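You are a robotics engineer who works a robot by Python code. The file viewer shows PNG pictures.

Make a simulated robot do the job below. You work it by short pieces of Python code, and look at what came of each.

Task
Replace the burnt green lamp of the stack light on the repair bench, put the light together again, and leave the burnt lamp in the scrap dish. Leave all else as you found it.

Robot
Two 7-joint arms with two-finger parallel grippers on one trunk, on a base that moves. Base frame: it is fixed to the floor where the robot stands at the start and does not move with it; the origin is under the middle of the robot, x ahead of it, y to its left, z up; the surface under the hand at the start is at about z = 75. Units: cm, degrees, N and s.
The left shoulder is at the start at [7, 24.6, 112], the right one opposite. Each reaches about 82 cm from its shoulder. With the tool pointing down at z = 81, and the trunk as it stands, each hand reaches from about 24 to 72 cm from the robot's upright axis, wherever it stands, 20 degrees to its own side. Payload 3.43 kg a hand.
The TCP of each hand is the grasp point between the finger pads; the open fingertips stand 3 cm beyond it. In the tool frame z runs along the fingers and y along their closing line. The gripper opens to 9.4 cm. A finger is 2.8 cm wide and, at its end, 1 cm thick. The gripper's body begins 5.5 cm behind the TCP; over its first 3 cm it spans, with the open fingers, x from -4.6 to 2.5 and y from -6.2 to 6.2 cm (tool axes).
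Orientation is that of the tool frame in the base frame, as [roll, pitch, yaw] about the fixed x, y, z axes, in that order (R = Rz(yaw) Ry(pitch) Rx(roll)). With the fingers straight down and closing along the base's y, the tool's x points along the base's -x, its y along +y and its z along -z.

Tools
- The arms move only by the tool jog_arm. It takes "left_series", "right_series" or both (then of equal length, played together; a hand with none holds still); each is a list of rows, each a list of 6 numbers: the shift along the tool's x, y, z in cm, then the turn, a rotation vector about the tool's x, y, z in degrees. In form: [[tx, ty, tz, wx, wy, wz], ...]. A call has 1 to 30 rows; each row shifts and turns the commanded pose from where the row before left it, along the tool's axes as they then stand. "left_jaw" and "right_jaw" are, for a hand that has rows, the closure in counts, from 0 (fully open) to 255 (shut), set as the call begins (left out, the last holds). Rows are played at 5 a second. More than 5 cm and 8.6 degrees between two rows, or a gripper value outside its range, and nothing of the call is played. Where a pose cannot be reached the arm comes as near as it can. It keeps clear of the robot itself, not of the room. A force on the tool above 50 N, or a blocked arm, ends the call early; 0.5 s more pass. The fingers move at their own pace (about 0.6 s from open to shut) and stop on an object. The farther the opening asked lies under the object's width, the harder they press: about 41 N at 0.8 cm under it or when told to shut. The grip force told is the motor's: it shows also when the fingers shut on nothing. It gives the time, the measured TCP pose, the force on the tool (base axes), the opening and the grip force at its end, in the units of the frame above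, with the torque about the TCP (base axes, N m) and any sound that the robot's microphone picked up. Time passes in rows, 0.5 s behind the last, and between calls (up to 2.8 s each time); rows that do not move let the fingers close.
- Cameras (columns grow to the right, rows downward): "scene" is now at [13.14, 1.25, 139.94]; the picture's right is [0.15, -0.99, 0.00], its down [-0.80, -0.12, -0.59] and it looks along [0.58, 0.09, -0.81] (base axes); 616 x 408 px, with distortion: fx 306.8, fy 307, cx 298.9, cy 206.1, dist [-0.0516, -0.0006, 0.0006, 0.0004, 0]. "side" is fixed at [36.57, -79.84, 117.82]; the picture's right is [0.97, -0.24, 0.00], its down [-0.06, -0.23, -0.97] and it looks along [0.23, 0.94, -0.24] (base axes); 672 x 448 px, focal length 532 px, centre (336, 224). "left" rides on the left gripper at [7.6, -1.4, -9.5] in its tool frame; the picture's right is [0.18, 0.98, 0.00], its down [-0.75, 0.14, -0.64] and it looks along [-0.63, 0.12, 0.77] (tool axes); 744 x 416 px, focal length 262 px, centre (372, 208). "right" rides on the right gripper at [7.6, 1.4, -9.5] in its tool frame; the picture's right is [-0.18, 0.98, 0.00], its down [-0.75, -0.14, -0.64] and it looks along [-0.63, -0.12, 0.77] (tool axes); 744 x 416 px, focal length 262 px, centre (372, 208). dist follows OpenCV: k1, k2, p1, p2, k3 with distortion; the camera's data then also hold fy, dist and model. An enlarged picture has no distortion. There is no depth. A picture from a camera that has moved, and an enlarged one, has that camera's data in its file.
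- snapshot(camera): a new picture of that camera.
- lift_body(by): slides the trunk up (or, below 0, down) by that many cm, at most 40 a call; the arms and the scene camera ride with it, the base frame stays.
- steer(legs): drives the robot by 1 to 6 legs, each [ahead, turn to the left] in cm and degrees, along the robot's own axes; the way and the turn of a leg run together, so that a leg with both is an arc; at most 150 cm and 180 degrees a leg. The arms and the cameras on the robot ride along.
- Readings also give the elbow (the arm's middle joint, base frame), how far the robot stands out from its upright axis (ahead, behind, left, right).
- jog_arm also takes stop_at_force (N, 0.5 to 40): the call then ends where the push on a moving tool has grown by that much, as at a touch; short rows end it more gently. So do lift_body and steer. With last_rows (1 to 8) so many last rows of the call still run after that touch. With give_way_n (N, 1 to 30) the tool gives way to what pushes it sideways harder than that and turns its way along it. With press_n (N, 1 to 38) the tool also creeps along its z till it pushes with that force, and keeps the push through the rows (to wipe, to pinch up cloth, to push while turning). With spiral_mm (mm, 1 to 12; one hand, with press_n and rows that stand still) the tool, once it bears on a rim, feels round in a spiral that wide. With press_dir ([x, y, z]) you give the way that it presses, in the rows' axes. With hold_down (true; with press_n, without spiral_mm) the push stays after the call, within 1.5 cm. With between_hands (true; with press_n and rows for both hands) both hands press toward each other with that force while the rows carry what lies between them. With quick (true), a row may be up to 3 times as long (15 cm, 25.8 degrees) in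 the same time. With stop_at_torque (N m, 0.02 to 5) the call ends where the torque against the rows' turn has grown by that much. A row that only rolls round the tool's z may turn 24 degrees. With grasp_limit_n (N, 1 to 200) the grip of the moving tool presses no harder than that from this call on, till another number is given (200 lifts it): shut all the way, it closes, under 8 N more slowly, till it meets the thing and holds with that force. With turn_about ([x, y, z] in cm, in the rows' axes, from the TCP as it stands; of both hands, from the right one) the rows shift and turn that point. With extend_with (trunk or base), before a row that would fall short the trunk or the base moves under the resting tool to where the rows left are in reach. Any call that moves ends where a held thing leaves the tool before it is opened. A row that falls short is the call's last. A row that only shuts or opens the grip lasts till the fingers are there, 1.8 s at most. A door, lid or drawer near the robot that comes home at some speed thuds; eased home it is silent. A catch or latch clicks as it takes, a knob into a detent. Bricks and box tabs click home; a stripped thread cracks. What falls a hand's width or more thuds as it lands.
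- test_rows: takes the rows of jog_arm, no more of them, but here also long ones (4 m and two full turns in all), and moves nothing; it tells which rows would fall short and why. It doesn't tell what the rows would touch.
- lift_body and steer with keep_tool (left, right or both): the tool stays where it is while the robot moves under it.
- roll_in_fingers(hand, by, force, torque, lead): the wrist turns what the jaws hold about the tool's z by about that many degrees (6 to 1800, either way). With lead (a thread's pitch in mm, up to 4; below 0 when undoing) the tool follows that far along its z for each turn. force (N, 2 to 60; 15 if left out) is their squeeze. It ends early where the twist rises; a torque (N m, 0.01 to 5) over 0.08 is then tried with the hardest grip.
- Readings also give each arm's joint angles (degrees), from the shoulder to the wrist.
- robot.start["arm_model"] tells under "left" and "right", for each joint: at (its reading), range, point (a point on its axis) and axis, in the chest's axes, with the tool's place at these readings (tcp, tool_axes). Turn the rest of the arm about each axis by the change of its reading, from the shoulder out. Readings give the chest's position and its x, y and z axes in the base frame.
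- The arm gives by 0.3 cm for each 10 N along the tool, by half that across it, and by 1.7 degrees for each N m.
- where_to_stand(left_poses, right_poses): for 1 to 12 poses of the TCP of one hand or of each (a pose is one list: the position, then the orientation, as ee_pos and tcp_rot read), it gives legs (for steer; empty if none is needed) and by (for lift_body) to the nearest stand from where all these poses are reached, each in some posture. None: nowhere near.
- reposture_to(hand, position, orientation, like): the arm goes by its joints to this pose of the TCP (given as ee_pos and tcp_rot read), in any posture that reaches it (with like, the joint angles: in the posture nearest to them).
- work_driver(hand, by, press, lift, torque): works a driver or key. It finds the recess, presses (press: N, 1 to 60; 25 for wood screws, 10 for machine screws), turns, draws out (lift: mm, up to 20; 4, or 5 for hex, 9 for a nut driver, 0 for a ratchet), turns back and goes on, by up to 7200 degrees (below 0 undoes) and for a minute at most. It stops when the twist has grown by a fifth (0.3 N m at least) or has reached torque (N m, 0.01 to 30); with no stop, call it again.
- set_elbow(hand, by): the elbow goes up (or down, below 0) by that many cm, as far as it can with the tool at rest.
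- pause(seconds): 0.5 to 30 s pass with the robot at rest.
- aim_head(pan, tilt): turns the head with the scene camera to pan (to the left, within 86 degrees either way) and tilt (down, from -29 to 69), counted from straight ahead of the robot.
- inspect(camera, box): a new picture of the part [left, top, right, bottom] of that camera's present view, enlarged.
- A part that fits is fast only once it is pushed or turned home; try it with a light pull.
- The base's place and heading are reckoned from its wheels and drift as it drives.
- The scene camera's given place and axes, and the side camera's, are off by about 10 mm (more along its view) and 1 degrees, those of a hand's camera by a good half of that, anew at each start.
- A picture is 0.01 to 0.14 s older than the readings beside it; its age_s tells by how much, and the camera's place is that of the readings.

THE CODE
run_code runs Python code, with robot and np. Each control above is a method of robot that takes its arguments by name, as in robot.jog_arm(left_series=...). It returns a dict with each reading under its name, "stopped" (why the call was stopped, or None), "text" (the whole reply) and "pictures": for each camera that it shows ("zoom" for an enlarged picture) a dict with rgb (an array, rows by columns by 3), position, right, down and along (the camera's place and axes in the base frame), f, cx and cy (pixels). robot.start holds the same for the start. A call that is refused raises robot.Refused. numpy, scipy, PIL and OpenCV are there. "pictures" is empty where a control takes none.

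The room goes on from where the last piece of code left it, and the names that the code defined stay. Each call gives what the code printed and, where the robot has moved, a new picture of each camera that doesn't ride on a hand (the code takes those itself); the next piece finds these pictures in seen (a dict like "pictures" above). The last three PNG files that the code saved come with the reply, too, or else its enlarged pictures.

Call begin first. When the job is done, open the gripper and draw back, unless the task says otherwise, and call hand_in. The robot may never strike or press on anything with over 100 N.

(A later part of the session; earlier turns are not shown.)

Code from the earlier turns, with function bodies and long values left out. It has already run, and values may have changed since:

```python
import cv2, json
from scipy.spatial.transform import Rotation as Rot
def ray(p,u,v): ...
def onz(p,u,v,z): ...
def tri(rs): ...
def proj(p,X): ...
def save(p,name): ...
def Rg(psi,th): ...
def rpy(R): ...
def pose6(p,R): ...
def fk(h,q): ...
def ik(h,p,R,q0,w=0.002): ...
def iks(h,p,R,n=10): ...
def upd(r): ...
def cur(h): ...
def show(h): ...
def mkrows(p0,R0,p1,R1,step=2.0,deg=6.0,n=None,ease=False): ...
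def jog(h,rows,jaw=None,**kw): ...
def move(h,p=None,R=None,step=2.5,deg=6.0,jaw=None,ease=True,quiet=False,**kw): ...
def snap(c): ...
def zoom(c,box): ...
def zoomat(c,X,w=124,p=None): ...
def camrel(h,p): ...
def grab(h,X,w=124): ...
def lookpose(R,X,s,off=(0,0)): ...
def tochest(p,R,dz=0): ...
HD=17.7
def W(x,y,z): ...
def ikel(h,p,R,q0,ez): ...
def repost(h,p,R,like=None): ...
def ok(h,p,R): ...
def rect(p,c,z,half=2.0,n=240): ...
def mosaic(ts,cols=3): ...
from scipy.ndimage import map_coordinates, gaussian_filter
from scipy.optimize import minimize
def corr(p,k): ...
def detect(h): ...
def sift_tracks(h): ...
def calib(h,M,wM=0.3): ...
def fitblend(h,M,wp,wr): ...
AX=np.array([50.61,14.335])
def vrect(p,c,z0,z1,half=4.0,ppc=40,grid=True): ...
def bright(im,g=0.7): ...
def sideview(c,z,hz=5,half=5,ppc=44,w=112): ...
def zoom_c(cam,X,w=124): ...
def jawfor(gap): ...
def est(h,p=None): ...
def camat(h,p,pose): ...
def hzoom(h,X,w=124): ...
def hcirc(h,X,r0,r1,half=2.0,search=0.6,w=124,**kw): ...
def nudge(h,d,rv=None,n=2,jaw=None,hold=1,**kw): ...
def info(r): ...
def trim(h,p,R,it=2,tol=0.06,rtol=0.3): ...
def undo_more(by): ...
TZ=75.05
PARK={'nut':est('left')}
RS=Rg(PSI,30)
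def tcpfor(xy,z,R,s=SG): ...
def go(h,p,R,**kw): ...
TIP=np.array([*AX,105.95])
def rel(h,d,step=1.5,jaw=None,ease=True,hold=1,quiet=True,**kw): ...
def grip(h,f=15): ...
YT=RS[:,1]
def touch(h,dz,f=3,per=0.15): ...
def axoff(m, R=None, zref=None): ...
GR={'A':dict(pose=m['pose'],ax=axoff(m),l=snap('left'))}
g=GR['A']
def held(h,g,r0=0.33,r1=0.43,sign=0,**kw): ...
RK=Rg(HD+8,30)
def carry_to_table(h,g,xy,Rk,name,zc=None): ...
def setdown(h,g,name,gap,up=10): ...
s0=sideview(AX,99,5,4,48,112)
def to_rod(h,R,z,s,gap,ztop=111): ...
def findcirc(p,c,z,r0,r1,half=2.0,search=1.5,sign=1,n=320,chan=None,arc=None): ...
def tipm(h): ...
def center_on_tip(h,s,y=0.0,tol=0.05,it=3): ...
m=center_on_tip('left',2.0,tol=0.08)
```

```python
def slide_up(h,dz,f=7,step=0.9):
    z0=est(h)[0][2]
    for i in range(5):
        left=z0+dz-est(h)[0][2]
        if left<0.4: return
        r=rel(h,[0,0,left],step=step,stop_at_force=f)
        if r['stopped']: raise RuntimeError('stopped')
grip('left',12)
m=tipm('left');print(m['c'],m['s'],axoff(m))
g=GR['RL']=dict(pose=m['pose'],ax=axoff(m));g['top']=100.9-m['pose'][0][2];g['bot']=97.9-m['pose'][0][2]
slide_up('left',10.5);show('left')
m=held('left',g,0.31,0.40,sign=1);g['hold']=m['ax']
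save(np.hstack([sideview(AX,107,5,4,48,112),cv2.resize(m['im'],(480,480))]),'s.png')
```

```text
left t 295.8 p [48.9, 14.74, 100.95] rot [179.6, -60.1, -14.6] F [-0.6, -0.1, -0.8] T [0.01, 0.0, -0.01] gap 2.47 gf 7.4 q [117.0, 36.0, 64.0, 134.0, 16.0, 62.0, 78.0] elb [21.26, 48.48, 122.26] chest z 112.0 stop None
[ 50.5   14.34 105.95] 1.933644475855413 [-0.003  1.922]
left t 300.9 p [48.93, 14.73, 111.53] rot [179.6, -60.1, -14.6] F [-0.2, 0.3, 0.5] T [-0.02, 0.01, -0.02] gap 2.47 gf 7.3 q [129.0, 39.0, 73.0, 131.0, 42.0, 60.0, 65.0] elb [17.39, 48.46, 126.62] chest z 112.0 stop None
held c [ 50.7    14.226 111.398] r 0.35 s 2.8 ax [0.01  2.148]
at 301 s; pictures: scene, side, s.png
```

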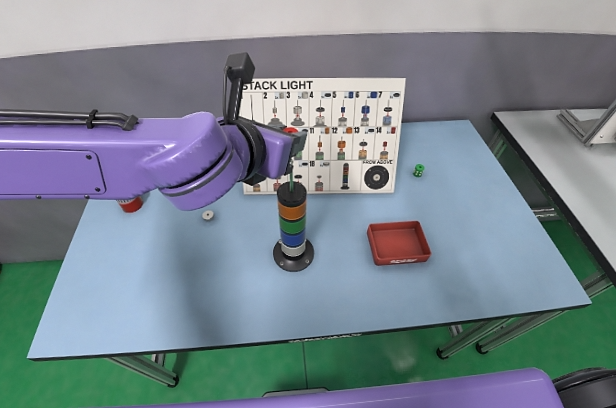

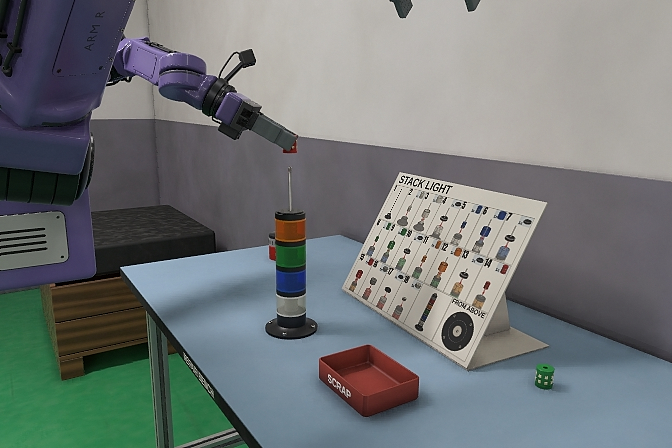

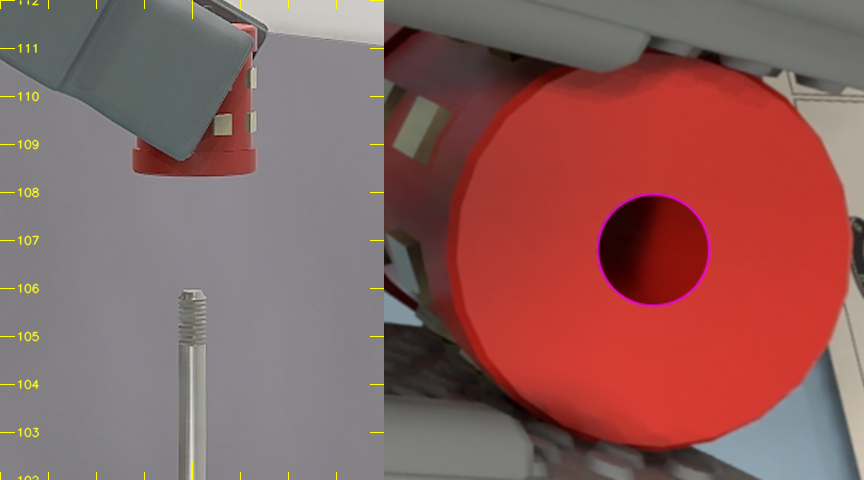

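```python
def held(h,g,r0=0.32,r1=0.38,sign=0,**kw):
    p,R=est(h);ax=g.get('hold',g['ax']);X=p+R@np.array([0,ax[0],ax[1]]);X[2]=p[2]+g['top']
    z,pose=hzoom(h,X);X[2]=pose[0][2]+g['top']
    c,r,s,im=findcirc(z,X,X[2],r0,r1,half=kw.pop('half',1.5),search=kw.pop('search',0.5),sign=sign,**kw)
    m=dict(c=c,r=r,s=s,im=im,pose=pose,tool=pose[1].T@(c-pose[0]),z=z);m['ax']=axoff(m)
    print('held c',c,'r',round(r,3),'s',round(s,1),'ax',m['ax'],'tool',m['tool']);return m
carry_to_table('left',g,W(67,30,0),RK,'RL')
m=setdown('left',g,'RL',4.6)
save(snap('left'),'l.png')
to_rod('left',RS,94.6,2.3,7.6)
show('left')
save(sideview(AX,96,6,6,40,130),'s.png');save(snap('left'),'l2.png')
```

```text
left t 312.6 p [58.03, 49.99, 79.71] rot [-179.9, -59.8, 25.5] F [-0.5, -0.4, -0.1] T [-0.01, 0.0, 0.0] gap 2.47 gf 6.8 q [88.0, 48.0, 54.0, 91.0, -9.0, 51.0, 100.0] elb [18.39, 52.33, 109.45] chest z 112.0 stop None
left t 316.5 p [58.02, 50.06, 78.13] rot [-180.0, -59.8, 25.6] F [-0.2, -0.7, 0.3] T [-0.01, 0.0, 0.01] gap 2.47 gf 7.3 q [86.0, 46.0, 54.0, 89.0, -11.0, 51.0, 103.0] elb [18.83, 51.68, 108.45] chest z 112.0 stop stopped in row 17 (left hand): the force on the tool changed by as much as was asked; the commanded pose now lies on the row's line, as far along as the tool got
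bottom at 75.00091079412881
held c [59.628 50.799 77.98 ] r 0.352 s 2.3 ax [0.001 2.14 ] tool [0.84  0.001 1.652]
  tip [ 50.682  14.353 105.95 ] 0.198 3.0 ax [0.19 2.49]
  tip [ 50.644  14.317 105.95 ] 0.198 3.0 ax [-0.104  2.294]
  tip [ 50.612  14.325 105.95 ] 0.197 3.1 ax [0.068 2.247]
  tip [ 50.534  14.34  105.95 ] 0.198 3.0 ax [-0.085  2.339]
left t 337.8 p [48.77, 14.95, 95.63] rot [179.1, -59.8, -14.5] F [-0.1, -0.2, 0.4] T [-0.01, 0.02, 0.01] gap 7.59 gf 0.0 q [112.0, 34.0, 58.0, 133.0, 4.0, 62.0, 85.0] elb [22.89, 47.92, 119.74] chest z 112.0 stop None
at 338 s; pictures: scene, side, l.png, s.png, l2.png
```

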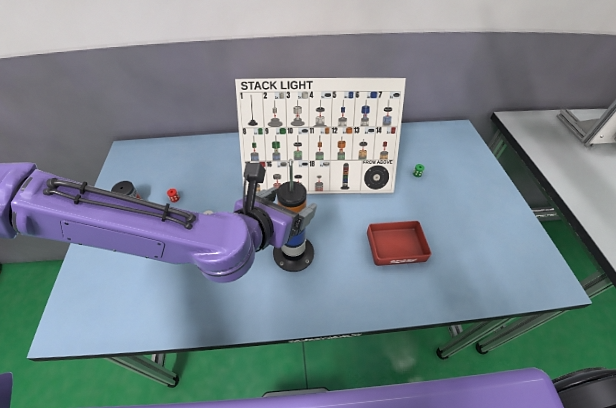

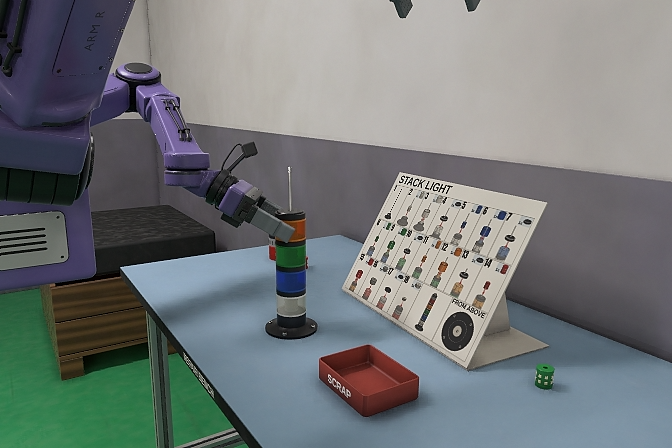

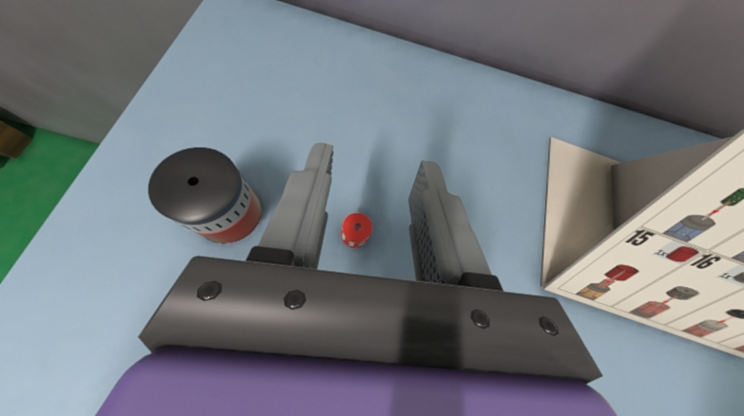

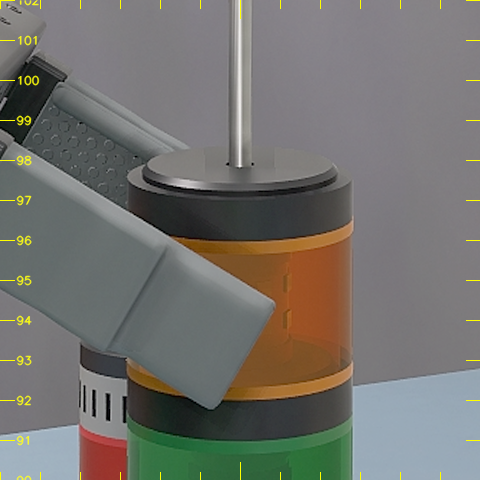

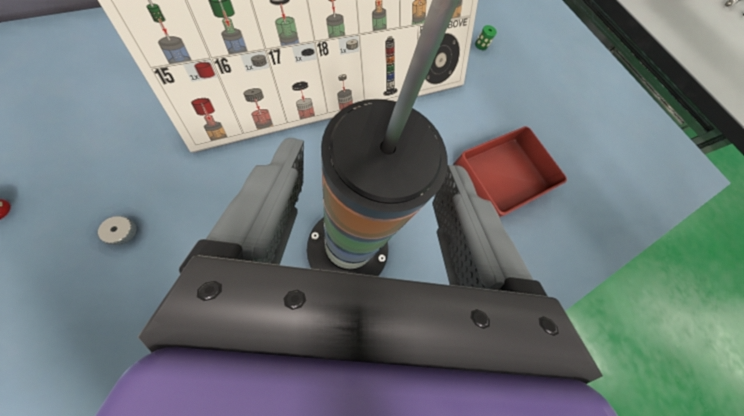

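```python
def level(h,R,tol=0.25):
    e=est(h);rv=np.degrees(Rot.from_matrix(R@e[1].T).as_rotvec())
    if np.linalg.norm(rv[:2])>tol: nudge(h,[0,0,0],rv)
    e=est(h);return np.degrees(Rot.from_matrix(e[1]@R.T).as_rotvec())
def rodax(h):
    e=est(h);return axoff(dict(pose=e,tool=e[1].T@(np.array([*AX,e[0][2]])-e[0])))
print(level('left',RS),rodax('left'),est('left')[0],tcpfor(AX,94.6,RS,2.3))
a=rodax('left')
if abs(a[0])>0.07: nudge('left',0.7*a[0]*YT)
print(rodax('left'))
grip('left',15)
e=est('left');g=GR['B']=dict(pose=e,ax=rodax('left'),top=97.9-e[0][2],bot=92.75-e[0][2]);print(g)
rel('left',[0,0,2],step=0.5,stop_at_force=8,quiet=False)
save(sideview(AX,96,6,6,40,130),'s.png')
```

```text
[-0.219 -0.166 -0.139] [0.078 2.218] [48.773 14.916 95.597] [48.686 14.851 95.75 ]
[-0.02   2.166]
left t 343.4 p [48.83, 14.78, 95.63] rot [179.7, -60.1, -14.8] F [0.6, 0.4, 0.0] T [-0.01, 0.01, 0.0] gap 5.56 gf 12.2 q [111.0, 33.0, 58.0, 133.0, 3.0, 63.0, 85.0] elb [23.02, 47.92, 119.79] chest z 112.0 stop None
{'pose': (array([48.772, 14.762, 95.587]), array([[ 0.481, -0.261,  0.837],
       [-0.128, -0.965, -0.228],
       [ 0.868,  0.002, -0.497]])), 'ax': array([-0.071,  2.174]), 'top': np.float64(2.3130269073502774), 'bot': np.float64(-2.8369730926497283)}
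left t 345.0 p [48.66, 14.83, 97.76] rot [179.5, -60.2, -15.0] F [-0.2, 1.0, -1.1] T [0.02, 0.01, 0.01] gap 5.56 gf 12.1 q [114.0, 34.0, 60.0, 134.0, 7.0, 62.0, 84.0] elb [22.17, 47.87, 121.03] chest z 112.0 stop None
at 345 s; pictures: scene, side, s.png
```

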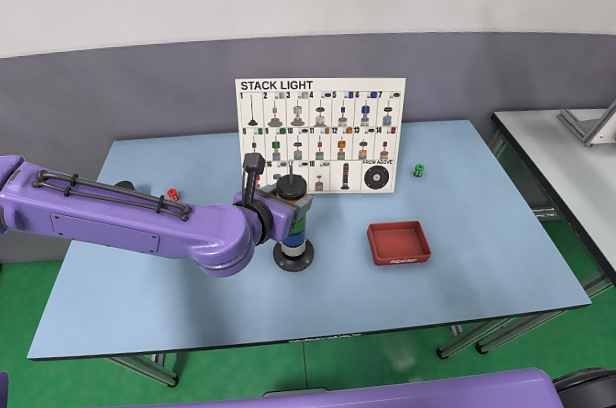

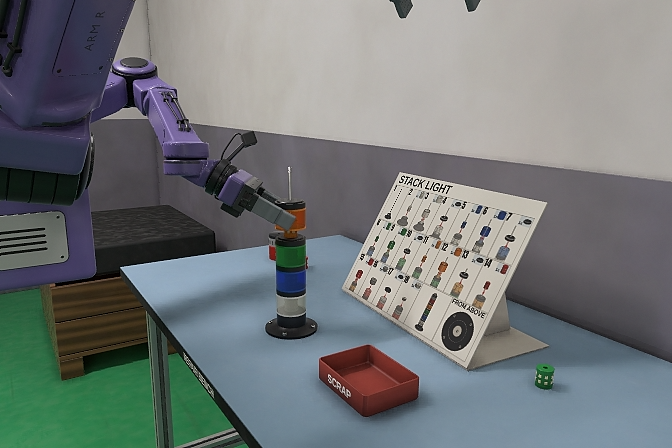

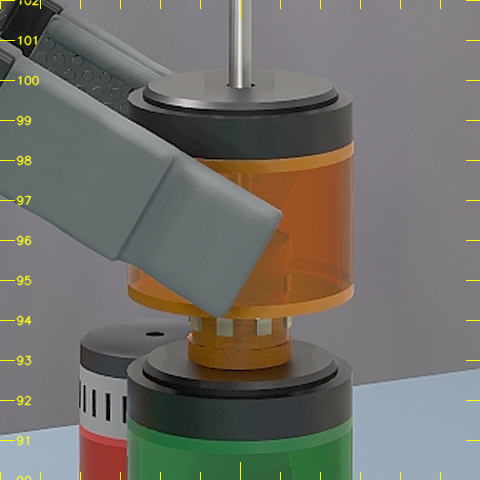

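```python
slide_up('left',13.7);show('left')
m=held('left',g);g['hold']=m['ax']
save(np.hstack([sideview(AX,109,6,5,40,130),bright(cv2.resize(m['im'],(480,480)),0.6)]),'s.png')
```

```text
left t 351.6 p [48.77, 14.88, 111.31] rot [179.7, -60.2, -14.8] F [-0.7, 0.9, -0.5] T [0.03, 0.0, -0.02] gap 5.56 gf 11.9 q [131.0, 39.0, 71.0, 132.0, 42.0, 58.0, 67.0] elb [16.98, 48.17, 127.07] chest z 112.0 stop None
held c [ 50.595  14.374 113.667] r 0.347 s 2.8 ax [-0.056  2.12 ] tool [ 2.921 -0.046  0.445]
at 352 s; pictures: scene, side, s.png
```

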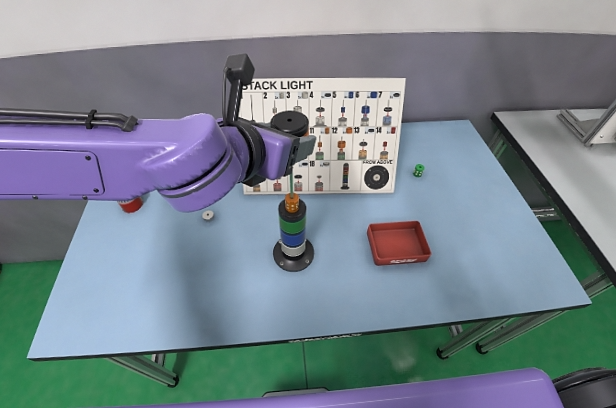

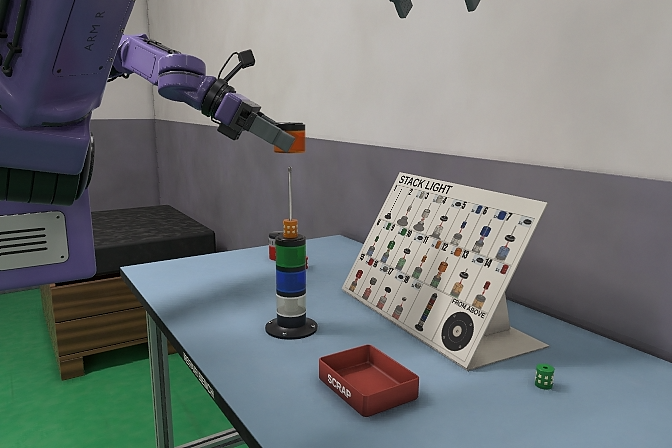

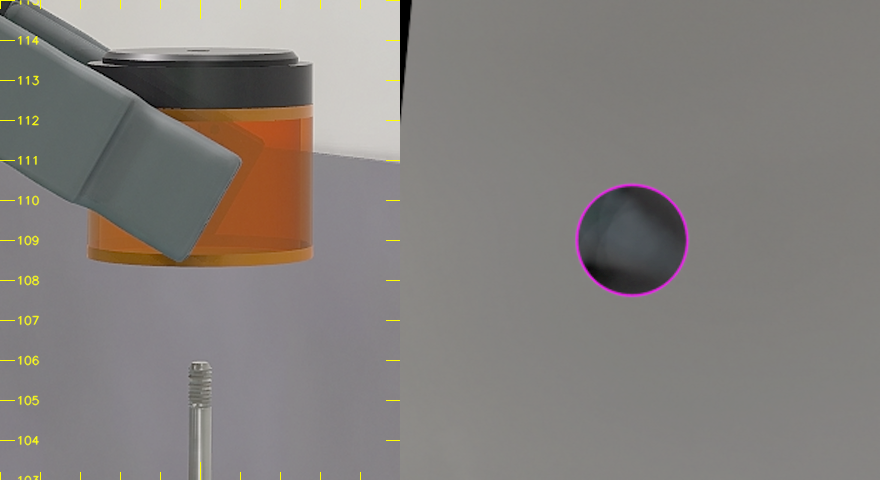

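```python
carry_to_table('left',g,W(54,43,0),RK,'B')
m=setdown('left',g,'B',7.6)
save(snap('left'),'l.png')
def to_rod(h,R,z,s,gap,ztop=111):
    p,_=est(h);a=tcpfor(AX,ztop,R,s)
    if p[2]<100: rel(h,[0,0,104-p[2]],step=3)
    side=-R[:,1]*(1 if h=='left' else -1)
    go(h,a+side*8+[0,0,1],R,step=3,jaw=jawfor(gap),quiet=True)
    go(h,a,R,step=2.5,quiet=True)
    level(h,R)
    m=center_on_tip(h,s,tol=0.1,it=1)
    rel(h,[0,0,tcpfor(AX,z,R,s)[2]-est(h)[0][2]],step=1.3,stop_at_force=6)
    print(level(h,R,0.35),rodax(h),est(h)[0],tcpfor(AX,z,R,s))
to_rod('left',RS,95.25,2.0,5.0)
save(sideview(AX,95,5,5,48,112),'s.png')
```

```text
left t 364.7 p [41.6, 58.23, 79.31] rot [-179.6, -60.0, 25.4] F [-0.1, 0.2, -0.6] T [0.02, -0.01, 0.0] gap 5.56 gf 12.0 q [163.0, 111.0, -11.0, 111.0, -12.0, 38.0, 66.0] elb [-4.68, 52.52, 100.44] chest z 112.0 stop None
left t 368.3 p [41.8, 58.08, 77.81] rot [-180.0, -60.3, 25.6] F [-0.4, 0.2, 0.4] T [-0.03, 0.0, -0.02] gap 5.56 gf 12.6 q [164.0, 114.0, -12.0, 109.0, -14.0, 36.0, 65.0] elb [-4.8, 51.82, 99.25] chest z 112.0 stop stopped in row 16 (left hand): the force on the tool changed by as much as was asked; the commanded pose now lies on the row's line, as far along as the tool got
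bottom at 74.95334246411518
held c [43.355 58.885 80.093] r 0.348 s 2.9 ax [-0.045  2.116] tool [ 2.92  -0.046  0.449]
  tip [ 50.601  14.347 105.95 ] 0.198 3.0 ax [0.026 2.229]
  tip [ 50.612  14.261 105.95 ] 0.199 3.1 ax [0.026 2.075]
[ 0.322 -0.034  0.054] [-0.15   2.004] [48.894 14.632 96.243] [48.937 14.783 96.25 ]
at 389 s; pictures: scene, side, l.png, s.png
```

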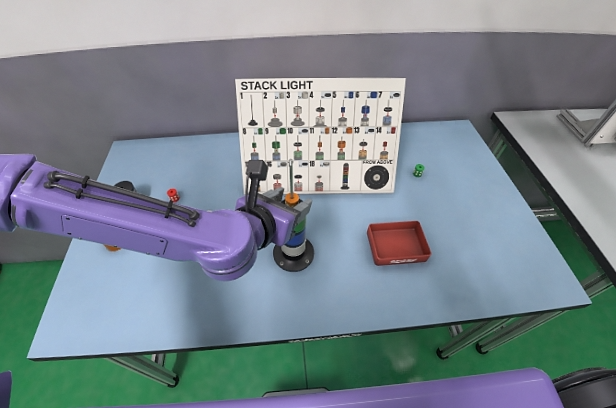

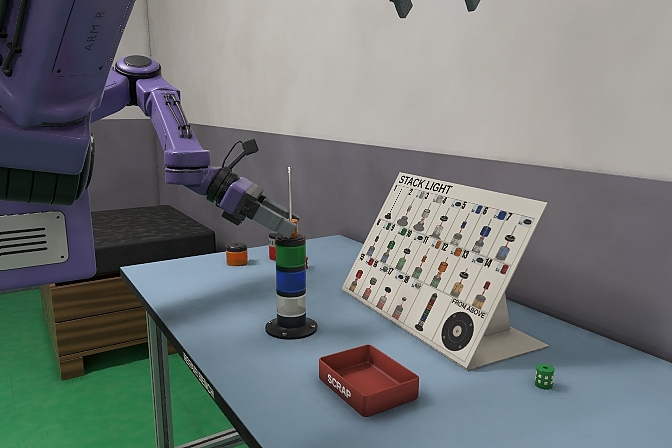

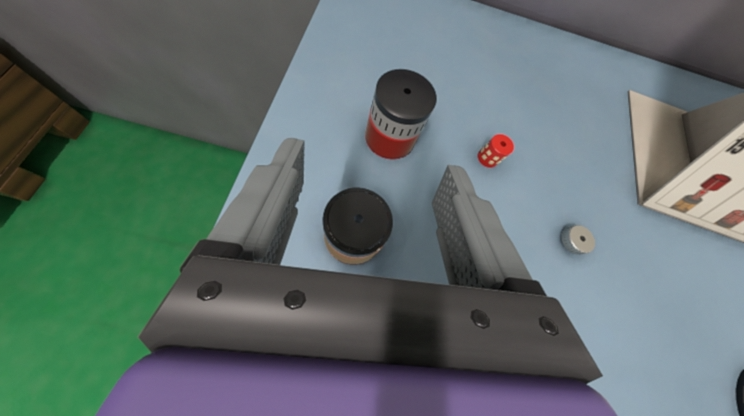

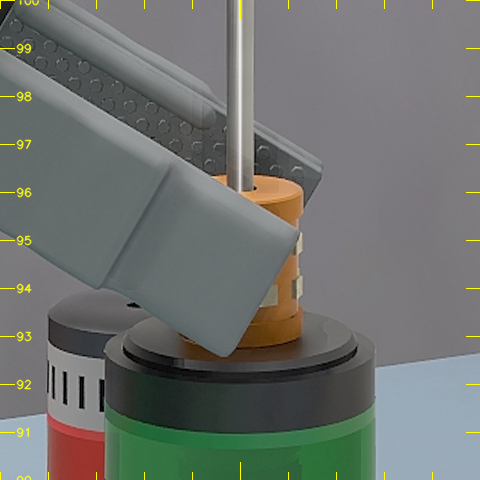

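```python
def lamp_on_rod(h,ztop,chan=None):
    m=hcirc(h,np.array([*AX,ztop]),1.2,1.33,half=1.8,search=0.35,sign=0,chan=chan);a=axoff(m);print('lamp',m['c'],round(m['r'],3),round(m['s'],2),a);return m,a
m,a=lamp_on_rod('left',96.1,(1,0,-1))
if abs(a[0])>0.07:
    nudge('left',0.7*a[0]*YT);m,a=lamp_on_rod('left',96.1,(1,0,-1))
im0=m['im']
grip('left',12)
e=est('left');g=GR['OL']=dict(pose=e,ax=rodax('left'),top=96.1-e[0][2],bot=93.1-e[0][2]);print(g['ax'])
slide_up('left',15.2);show('left')
m=held('left',g,sign=1);g['hold']=m['ax']
save(np.hstack([cv2.resize(im0,(480,480)),sideview(AX,107,5,4,48,112),cv2.resize(m['im'],(480,480))]),'s.png')
```

```text
lamp [50.611 14.276 96.1  ] 1.277 2.97 [-0.093  2.022]
lamp [50.61  14.291 96.1  ] 1.271 3.11 [0.047 1.924]
left t 394.3 p [49.03, 14.8, 96.14] rot [-179.4, -60.0, -15.4] F [-0.2, 0.1, 0.1] T [0.0, -0.02, -0.01] gap 2.49 gf 9.2 q [115.0, 32.0, 57.0, 132.0, 5.0, 62.0, 87.0] elb [22.87, 46.99, 121.1] chest z 112.0 stop None
[-0.039  1.929]
left t 401.7 p [48.96, 14.86, 111.49] rot [-179.4, -60.0, -15.5] F [-0.2, -0.4, -0.5] T [0.02, -0.01, -0.02] gap 2.49 gf 8.3 q [135.0, 37.0, 68.0, 131.0, 43.0, 56.0, 69.0] elb [16.81, 47.22, 128.38] chest z 111.95 stop None
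held c [ 50.629  14.29  111.34 ] r 0.351 s 3.2 ax [0.012 1.99 ] tool [0.759 0.008 1.552]
at 402 s; pictures: scene, side, s.png
```

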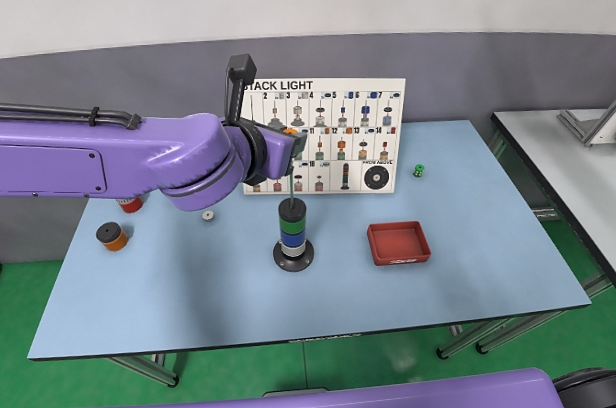

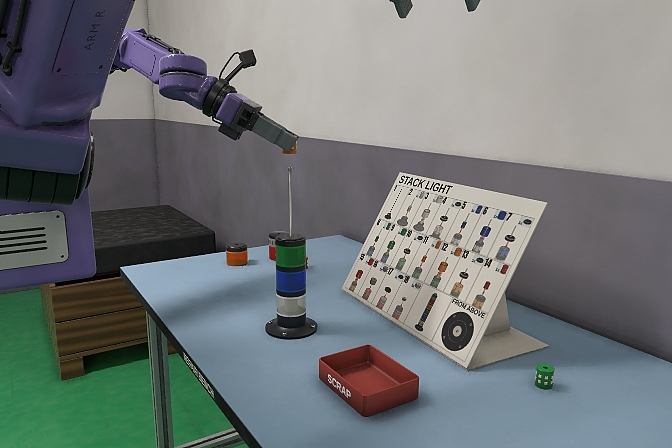

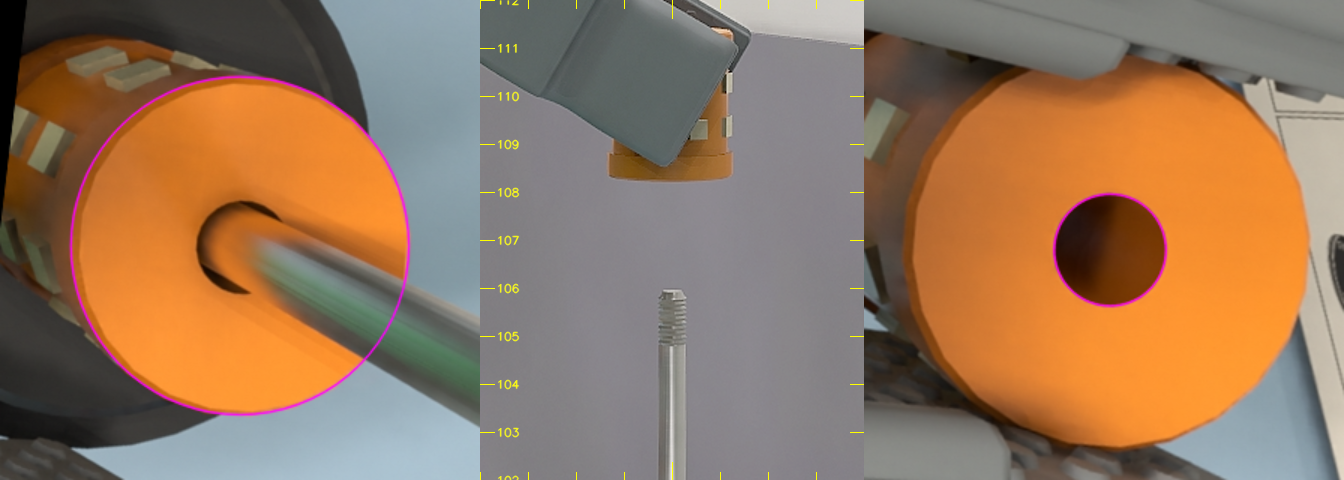

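```python
carry_to_table('left',g,W(57,31,0),RK,'OL',zc=112)
m=setdown('left',g,'OL',4.6)
save(snap('left'),'l.png')
to_rod('left',RS,89.85,2.3,7.6)
show('left')
save(sideview(AX,91,6,6,40,130),'s.png');save(zoom_c('side',[*AX,98],260),'s2.png')
```

```text
left t 413.2 p [48.2, 47.66, 79.5] rot [179.7, -59.9, 26.2] F [0.3, 0.1, 0.4] T [0.0, 0.03, 0.01] gap 2.49 gf 8.3 q [98.0, 57.0, 38.0, 113.0, -22.0, 64.0, 106.0] elb [13.83, 54.83, 112.3] chest z 111.95 stop None
left t 416.9 p [48.38, 47.61, 78.06] rot [179.8, -59.9, 26.2] F [0.2, 0.4, 0.0] T [0.04, -0.03, -0.01] gap 2.49 gf 8.5 q [96.0, 55.0, 39.0, 110.0, -24.0, 64.0, 108.0] elb [14.33, 54.41, 111.6] chest z 111.95 stop stopped in row 16 (left hand): the force on the tool changed by as much as was asked; the commanded pose now lies on the row's line, as far along as the tool got
bottom at 75.00358950017969
held c [49.9   48.285 77.993] r 0.352 s 2.9 ax [0.013 1.987] tool [0.759 0.015 1.547]
  tip [ 50.606  14.344 105.95 ] 0.197 2.9 ax [0.041 2.449]
  tip [ 50.56   14.283 105.95 ] 0.197 3.0 ax [-0.004  2.298]
[ 0.294 -0.132 -0.005] [0.014 2.448] [48.563 14.891 91.145] [48.686 14.851 91.   ]
left t 438.2 p [48.55, 14.92, 91.13] rot [-179.4, -60.0, -15.5] F [0.5, 0.7, 0.4] T [0.02, -0.02, 0.0] gap 7.57 gf 0.1 q [109.0, 29.0, 52.0, 130.0, -7.0, 64.0, 93.0] elb [24.98, 46.16, 118.69] chest z 111.98 stop None
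at 438 s; pictures: scene, side, l.png, s.png, s2.png
```

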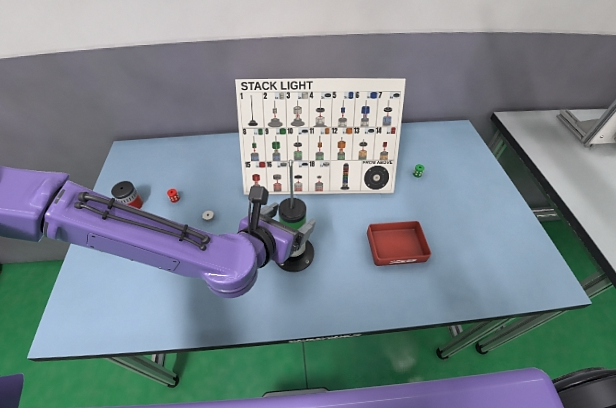

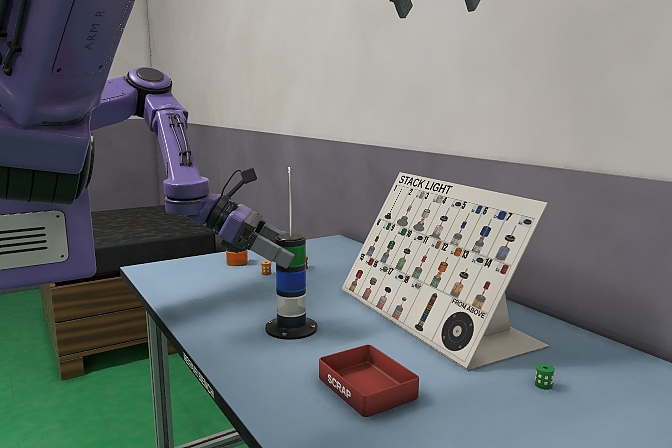

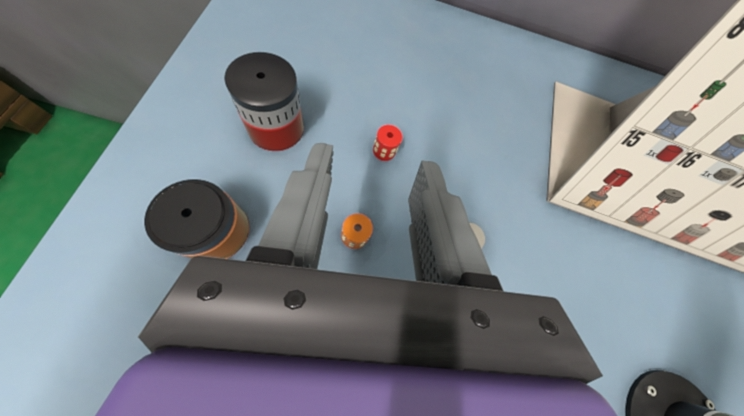

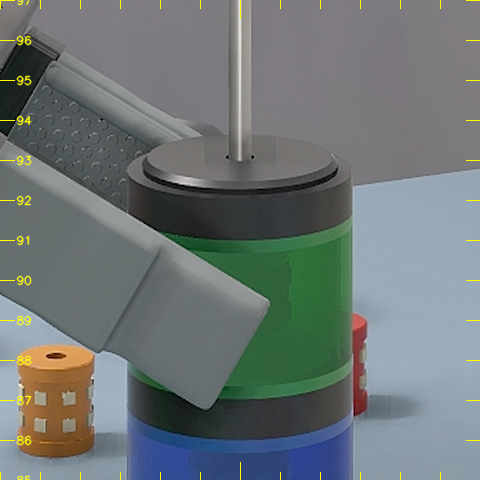

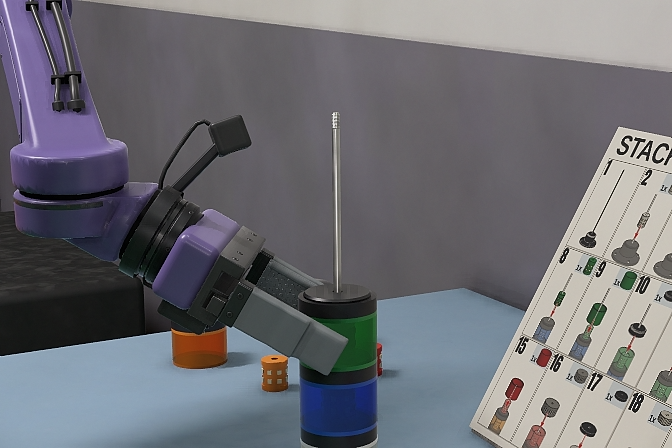

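```python
grip('left',15)
e=est('left');g=GR['C']=dict(pose=e,ax=rodax('left'),top=93.1-e[0][2],bot=87.95-e[0][2]);print(g['ax'],g['bot'])
rel('left',[0,0,2],step=0.5,stop_at_force=8,quiet=False)
save(sideview(AX,91,6,6,40,130),'s.png')
```

```text
left t 442.4 p [48.52, 14.88, 91.09] rot [-179.8, -59.7, -15.6] F [-0.1, 0.2, 0.8] T [0.0, -0.03, -0.02] gap 5.56 gf 12.3 q [109.0, 29.0, 52.0, 130.0, -7.0, 64.0, 93.0] elb [24.85, 46.19, 118.42] chest z 111.98 stop None
[-0.09   2.444] -3.077995036804168
left t 444.1 p [48.48, 14.93, 93.07] rot [-179.8, -59.7, -15.6] F [0.5, 0.5, -0.3] T [0.02, 0.05, 0.03] gap 5.56 gf 12.5 q [112.0, 30.0, 53.0, 132.0, -2.0, 63.0, 91.0] elb [24.04, 46.57, 119.94] chest z 111.98 stop None
at 444 s; pictures: scene, side, s.png
```

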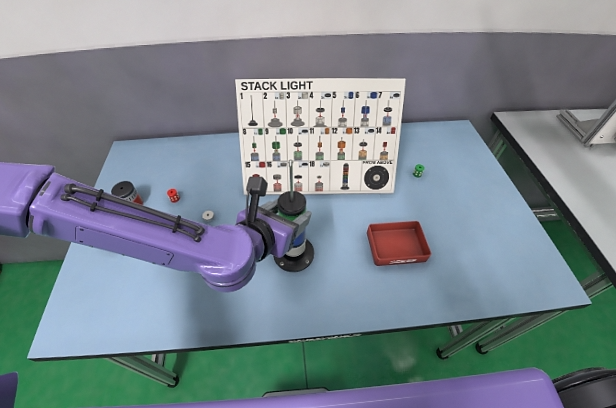

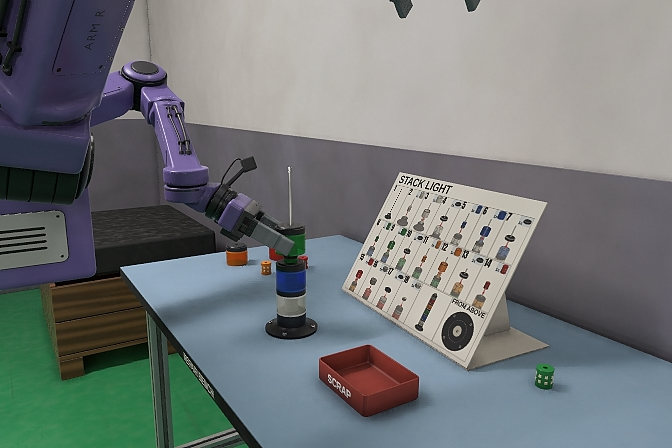

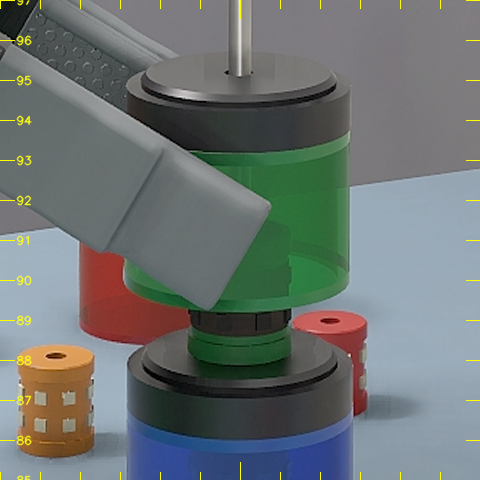

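```python
slide_up('left',18.6);show('left')
m=held('left',g);g['hold']=m['ax']
s1=sideview(AX,109,6,5,40,130);s2=sideview(AX,89.5,4,4,60,112)
go('left',W(53,28,108),Rg(HD-5,30),step=2,deg=3,quiet=True)
save(np.hstack([s1,s2]),'s.png')
R0=Rg(62,30)
for q in iks('right',*tochest(tcpfor(AX,90.4,R0,2.0),R0),8): print(q.round(0),fk('right',q)[2][3].round(0))
show('right')
```

```text
left t 453.6 p [48.52, 14.73, 111.74] rot [-179.8, -59.7, -15.6] F [-0.6, 0.1, -0.7] T [-0.02, 0.01, 0.02] gap 5.56 gf 12.3 q [137.0, 37.0, 66.0, 132.0, 45.0, 54.0, 70.0] elb [16.16, 47.16, 129.79] chest z 111.99 stop None
held c [ 50.606  14.165 113.766] r 0.352 s 2.7 ax [-0.046  2.46 ] tool [ 2.86  -0.053  0.794]
[ 92.  51.  66. 131.   2.  43.  68.] [ 27. -46.  -0.]
[  83.   53.   75.  131. -152.  -44.  -98.] [ 26. -46.  -3.]
right t 458.5 p [66.75, -8.01, 132.09] rot [-180.0, -45.0, 37.6] F [0.2, -0.2, 1.1] T [0.01, 0.02, -0.02] gap 9.39 gf 0.1 q [169.0, 42.0, 35.0, 85.0, 115.0, 73.0, -17.0] elb [30.83, -34.8, 134.09] chest z 111.99 stop None
at 458 s; pictures: scene, side, s.png
```

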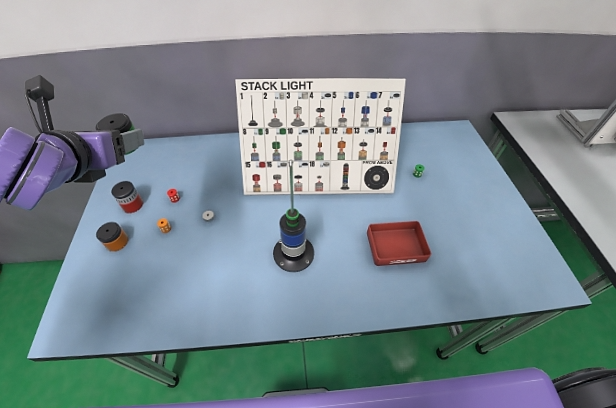

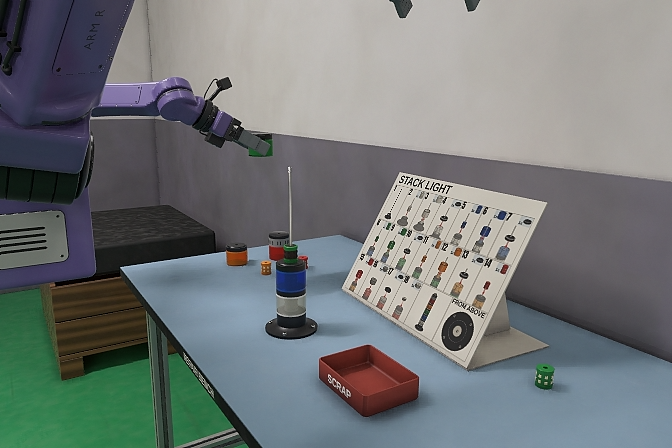

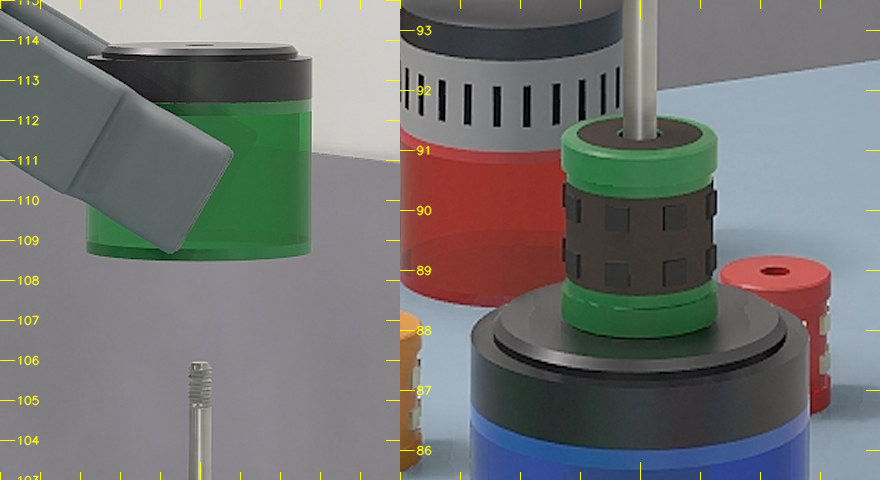

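```python
RR=Rg(50,30)
go('right',W(54,-20,118),Rg(45,35),step=3)
to_rod('right',RR,90.4,2.0,5.0)
show('right')
m,a=lamp_on_rod('right',91.25,(-1,2,-1))
save(m['im'],'s.png');save(snap('right'),'r.png')
```

```text
right t 460.8 p [62.25, -1.03, 118.01] rot [-179.8, -54.8, 44.9] F [-0.3, 0.2, -0.6] T [0.01, 0.02, 0.0] gap 9.39 gf 0.1 q [152.0, 64.0, 51.0, 118.0, 83.0, 52.0, 15.0] elb [34.65, -41.04, 124.02] chest z 111.94 stop None
   err [-0.074  0.045  0.01 ] [-0.06   0.223  0.064]
  tip [ 50.582  14.425 105.95 ] 0.199 3.3 ax [-0.084  2.134]
  tip [ 50.562  14.429 105.95 ] 0.199 3.2 ax [-0.023  2.04 ]
[-0.033  0.03   0.199] [0.08  1.948] [49.47  13.091 91.495] [49.497 13.008 91.4  ]
right t 474.0 p [49.47, 13.1, 91.49] rot [180.0, -59.9, 50.2] F [0.0, -0.6, -0.2] T [0.02, 0.04, 0.0] gap 5.0 gf 0.0 q [110.0, 36.0, 49.0, 133.0, -8.0, 60.0, 92.0] elb [46.36, -26.92, 118.68] chest z 111.99 stop None
lamp [50.569 14.399 91.25 ] 1.302 2.83 [0.007 1.973]
at 474 s; pictures: scene, side, s.png, r.png
```

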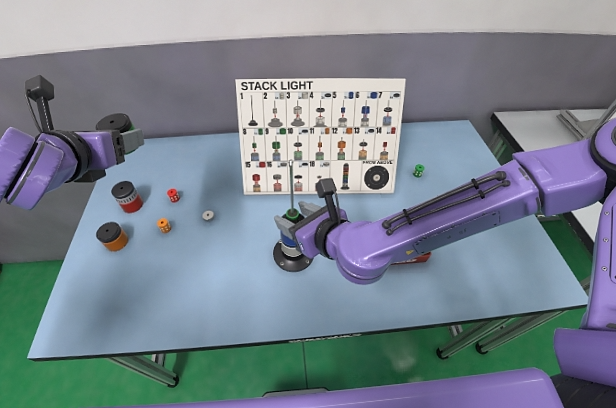

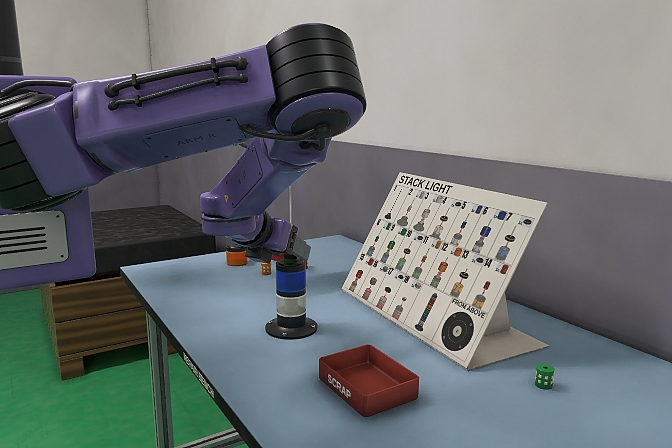

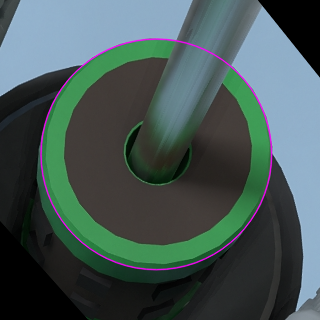

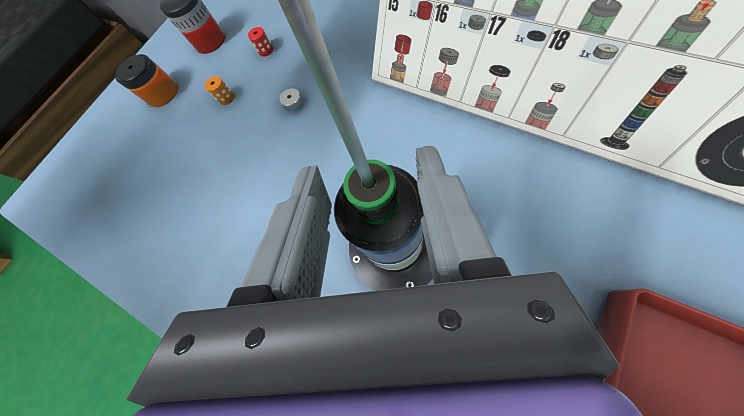

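```python
RR2=Rg(50,43)
go('right',tcpfor(AX,90.45,RR2,2.0),RR2,step=0.5,deg=3,stop_at_force=5)
m,a=lamp_on_rod('right',91.25,(-1,2,-1))
if abs(a[0])>0.08:
    nudge('right',0.7*a[0]*RR2[:,1]);m,a=lamp_on_rod('right',91.25,(-1,2,-1))
grip('right',12)
e=est('right');g=GR['G0']=dict(pose=e,ax=rodax('right'),top=91.25-e[0][2],bot=88.25-e[0][2]);print(g['ax'],g['bot'])
slide_up('right',20.2);show('right')
m=held('right',g,sign=0);g['hold']=m['ax']
save(snap('right'),'r.png')
```

```text
right t 475.8 p [49.76, 13.13, 91.9] rot [180.0, -47.1, 50.0] F [0.2, 0.5, -0.5] T [-0.01, 0.0, -0.01] gap 5.0 gf 0.1 q [119.0, 32.0, 50.0, 130.0, 21.0, 51.0, 83.0] elb [45.52, -25.37, 122.79] chest z 111.99 stop None
   err [ 0.09  -0.085  0.086] [ 0.077 -0.064  0.   ]
lamp [50.643 14.332 91.25 ] 1.307 2.82 [-0.091  2.111]
lamp [50.604 14.356 91.25 ] 1.308 2.81 [-0.002  2.044]
right t 481.1 p [49.68, 13.12, 91.85] rot [-179.9, -47.1, 49.9] F [0.1, 0.5, 0.9] T [0.01, 0.0, -0.01] gap 2.46 gf 12.1 q [119.0, 32.0, 50.0, 130.0, 21.0, 51.0, 83.0] elb [45.09, -25.47, 122.81] chest z 111.99 stop None
[-0.008  2.035] -3.600601888646267
right t 491.1 p [49.62, 13.31, 111.98] rot [-179.9, -47.1, 49.9] F [0.2, -0.5, -0.5] T [-0.02, -0.04, 0.02] gap 2.46 gf 11.8 q [145.0, 38.0, 61.0, 126.0, 74.0, 52.0, 48.0] elb [38.29, -30.16, 131.12] chest z 111.98 stop None
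held c [ 50.603  14.497 111.346] r 0.373 s 2.3 ax [-0.058  2.073] tool [ 0.594 -0.059  1.522]
at 491 s; pictures: scene, side, r.png
```

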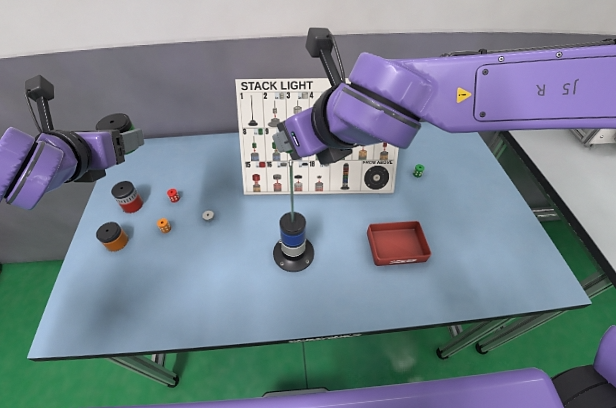

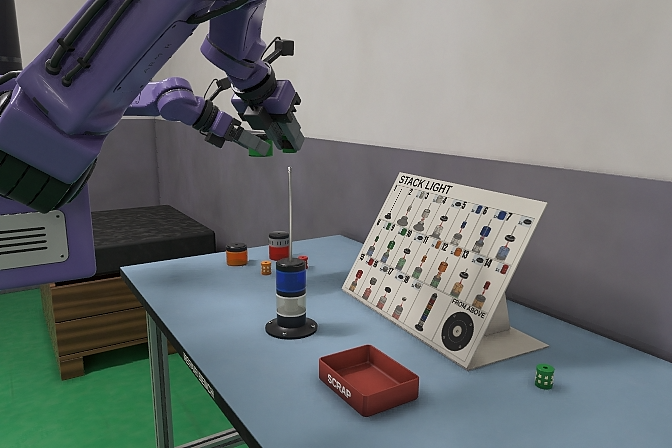

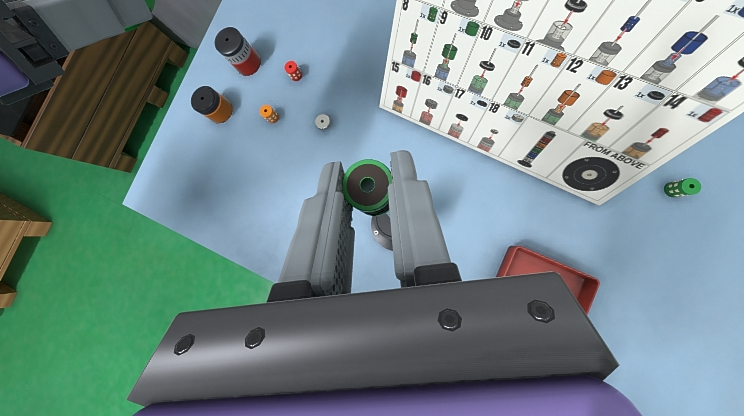

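```python
RD=Rg(HD+8,43)
go('right',[58,-6,111],Rg(40,43),step=3,quiet=True)
go('right',tcpfor([59.7,-9.2],89,RD,2.05),RD,step=2.5)
p=snap('right');pc=camat('right',p,est('right',p))
im,gg=rect(pc,[62,-10],78.0,12,600)
for k in range(-12,13,2):
    x=int((k+12)/24*599);cv2.line(im,(x,0),(x,10),(255,255,0),1);cv2.putText(im,str(62+k),(x-8,22),0,0.35,(255,255,0),1);cv2.line(im,(0,x),(10,x),(255,255,0),1);cv2.putText(im,str(-10-k),(12,x+4),0,0.35,(255,255,0),1)
save(im,'s.png');save(p,'r.png')
m=hcirc('right',np.array([85.6,-14.5,78.05]),1.15,1.4,half=3.5,search=2.0,sign=0,chan=(-1,2,-1));print(m['c'],m['r'],m['s']);save(m['im'],'n.png')
```

```text
right t 496.7 p [58.45, -9.82, 90.62] rot [-179.8, -47.2, 25.4] F [-0.6, 0.6, 0.6] T [0.05, 0.0, 0.02] gap 2.46 gf 11.4 q [132.0, 82.0, 29.0, 137.0, 18.0, 54.0, 57.0] elb [33.03, -45.4, 113.76] chest z 111.99 stop None
   err [0.101 0.03  0.222] [ 0.209 -0.122 -0.153]
[ 83.671 -14.999  78.05 ] 1.150101610867544 0.3593838352174336
at 497 s; pictures: scene, side, s.png, r.png, n.png
```

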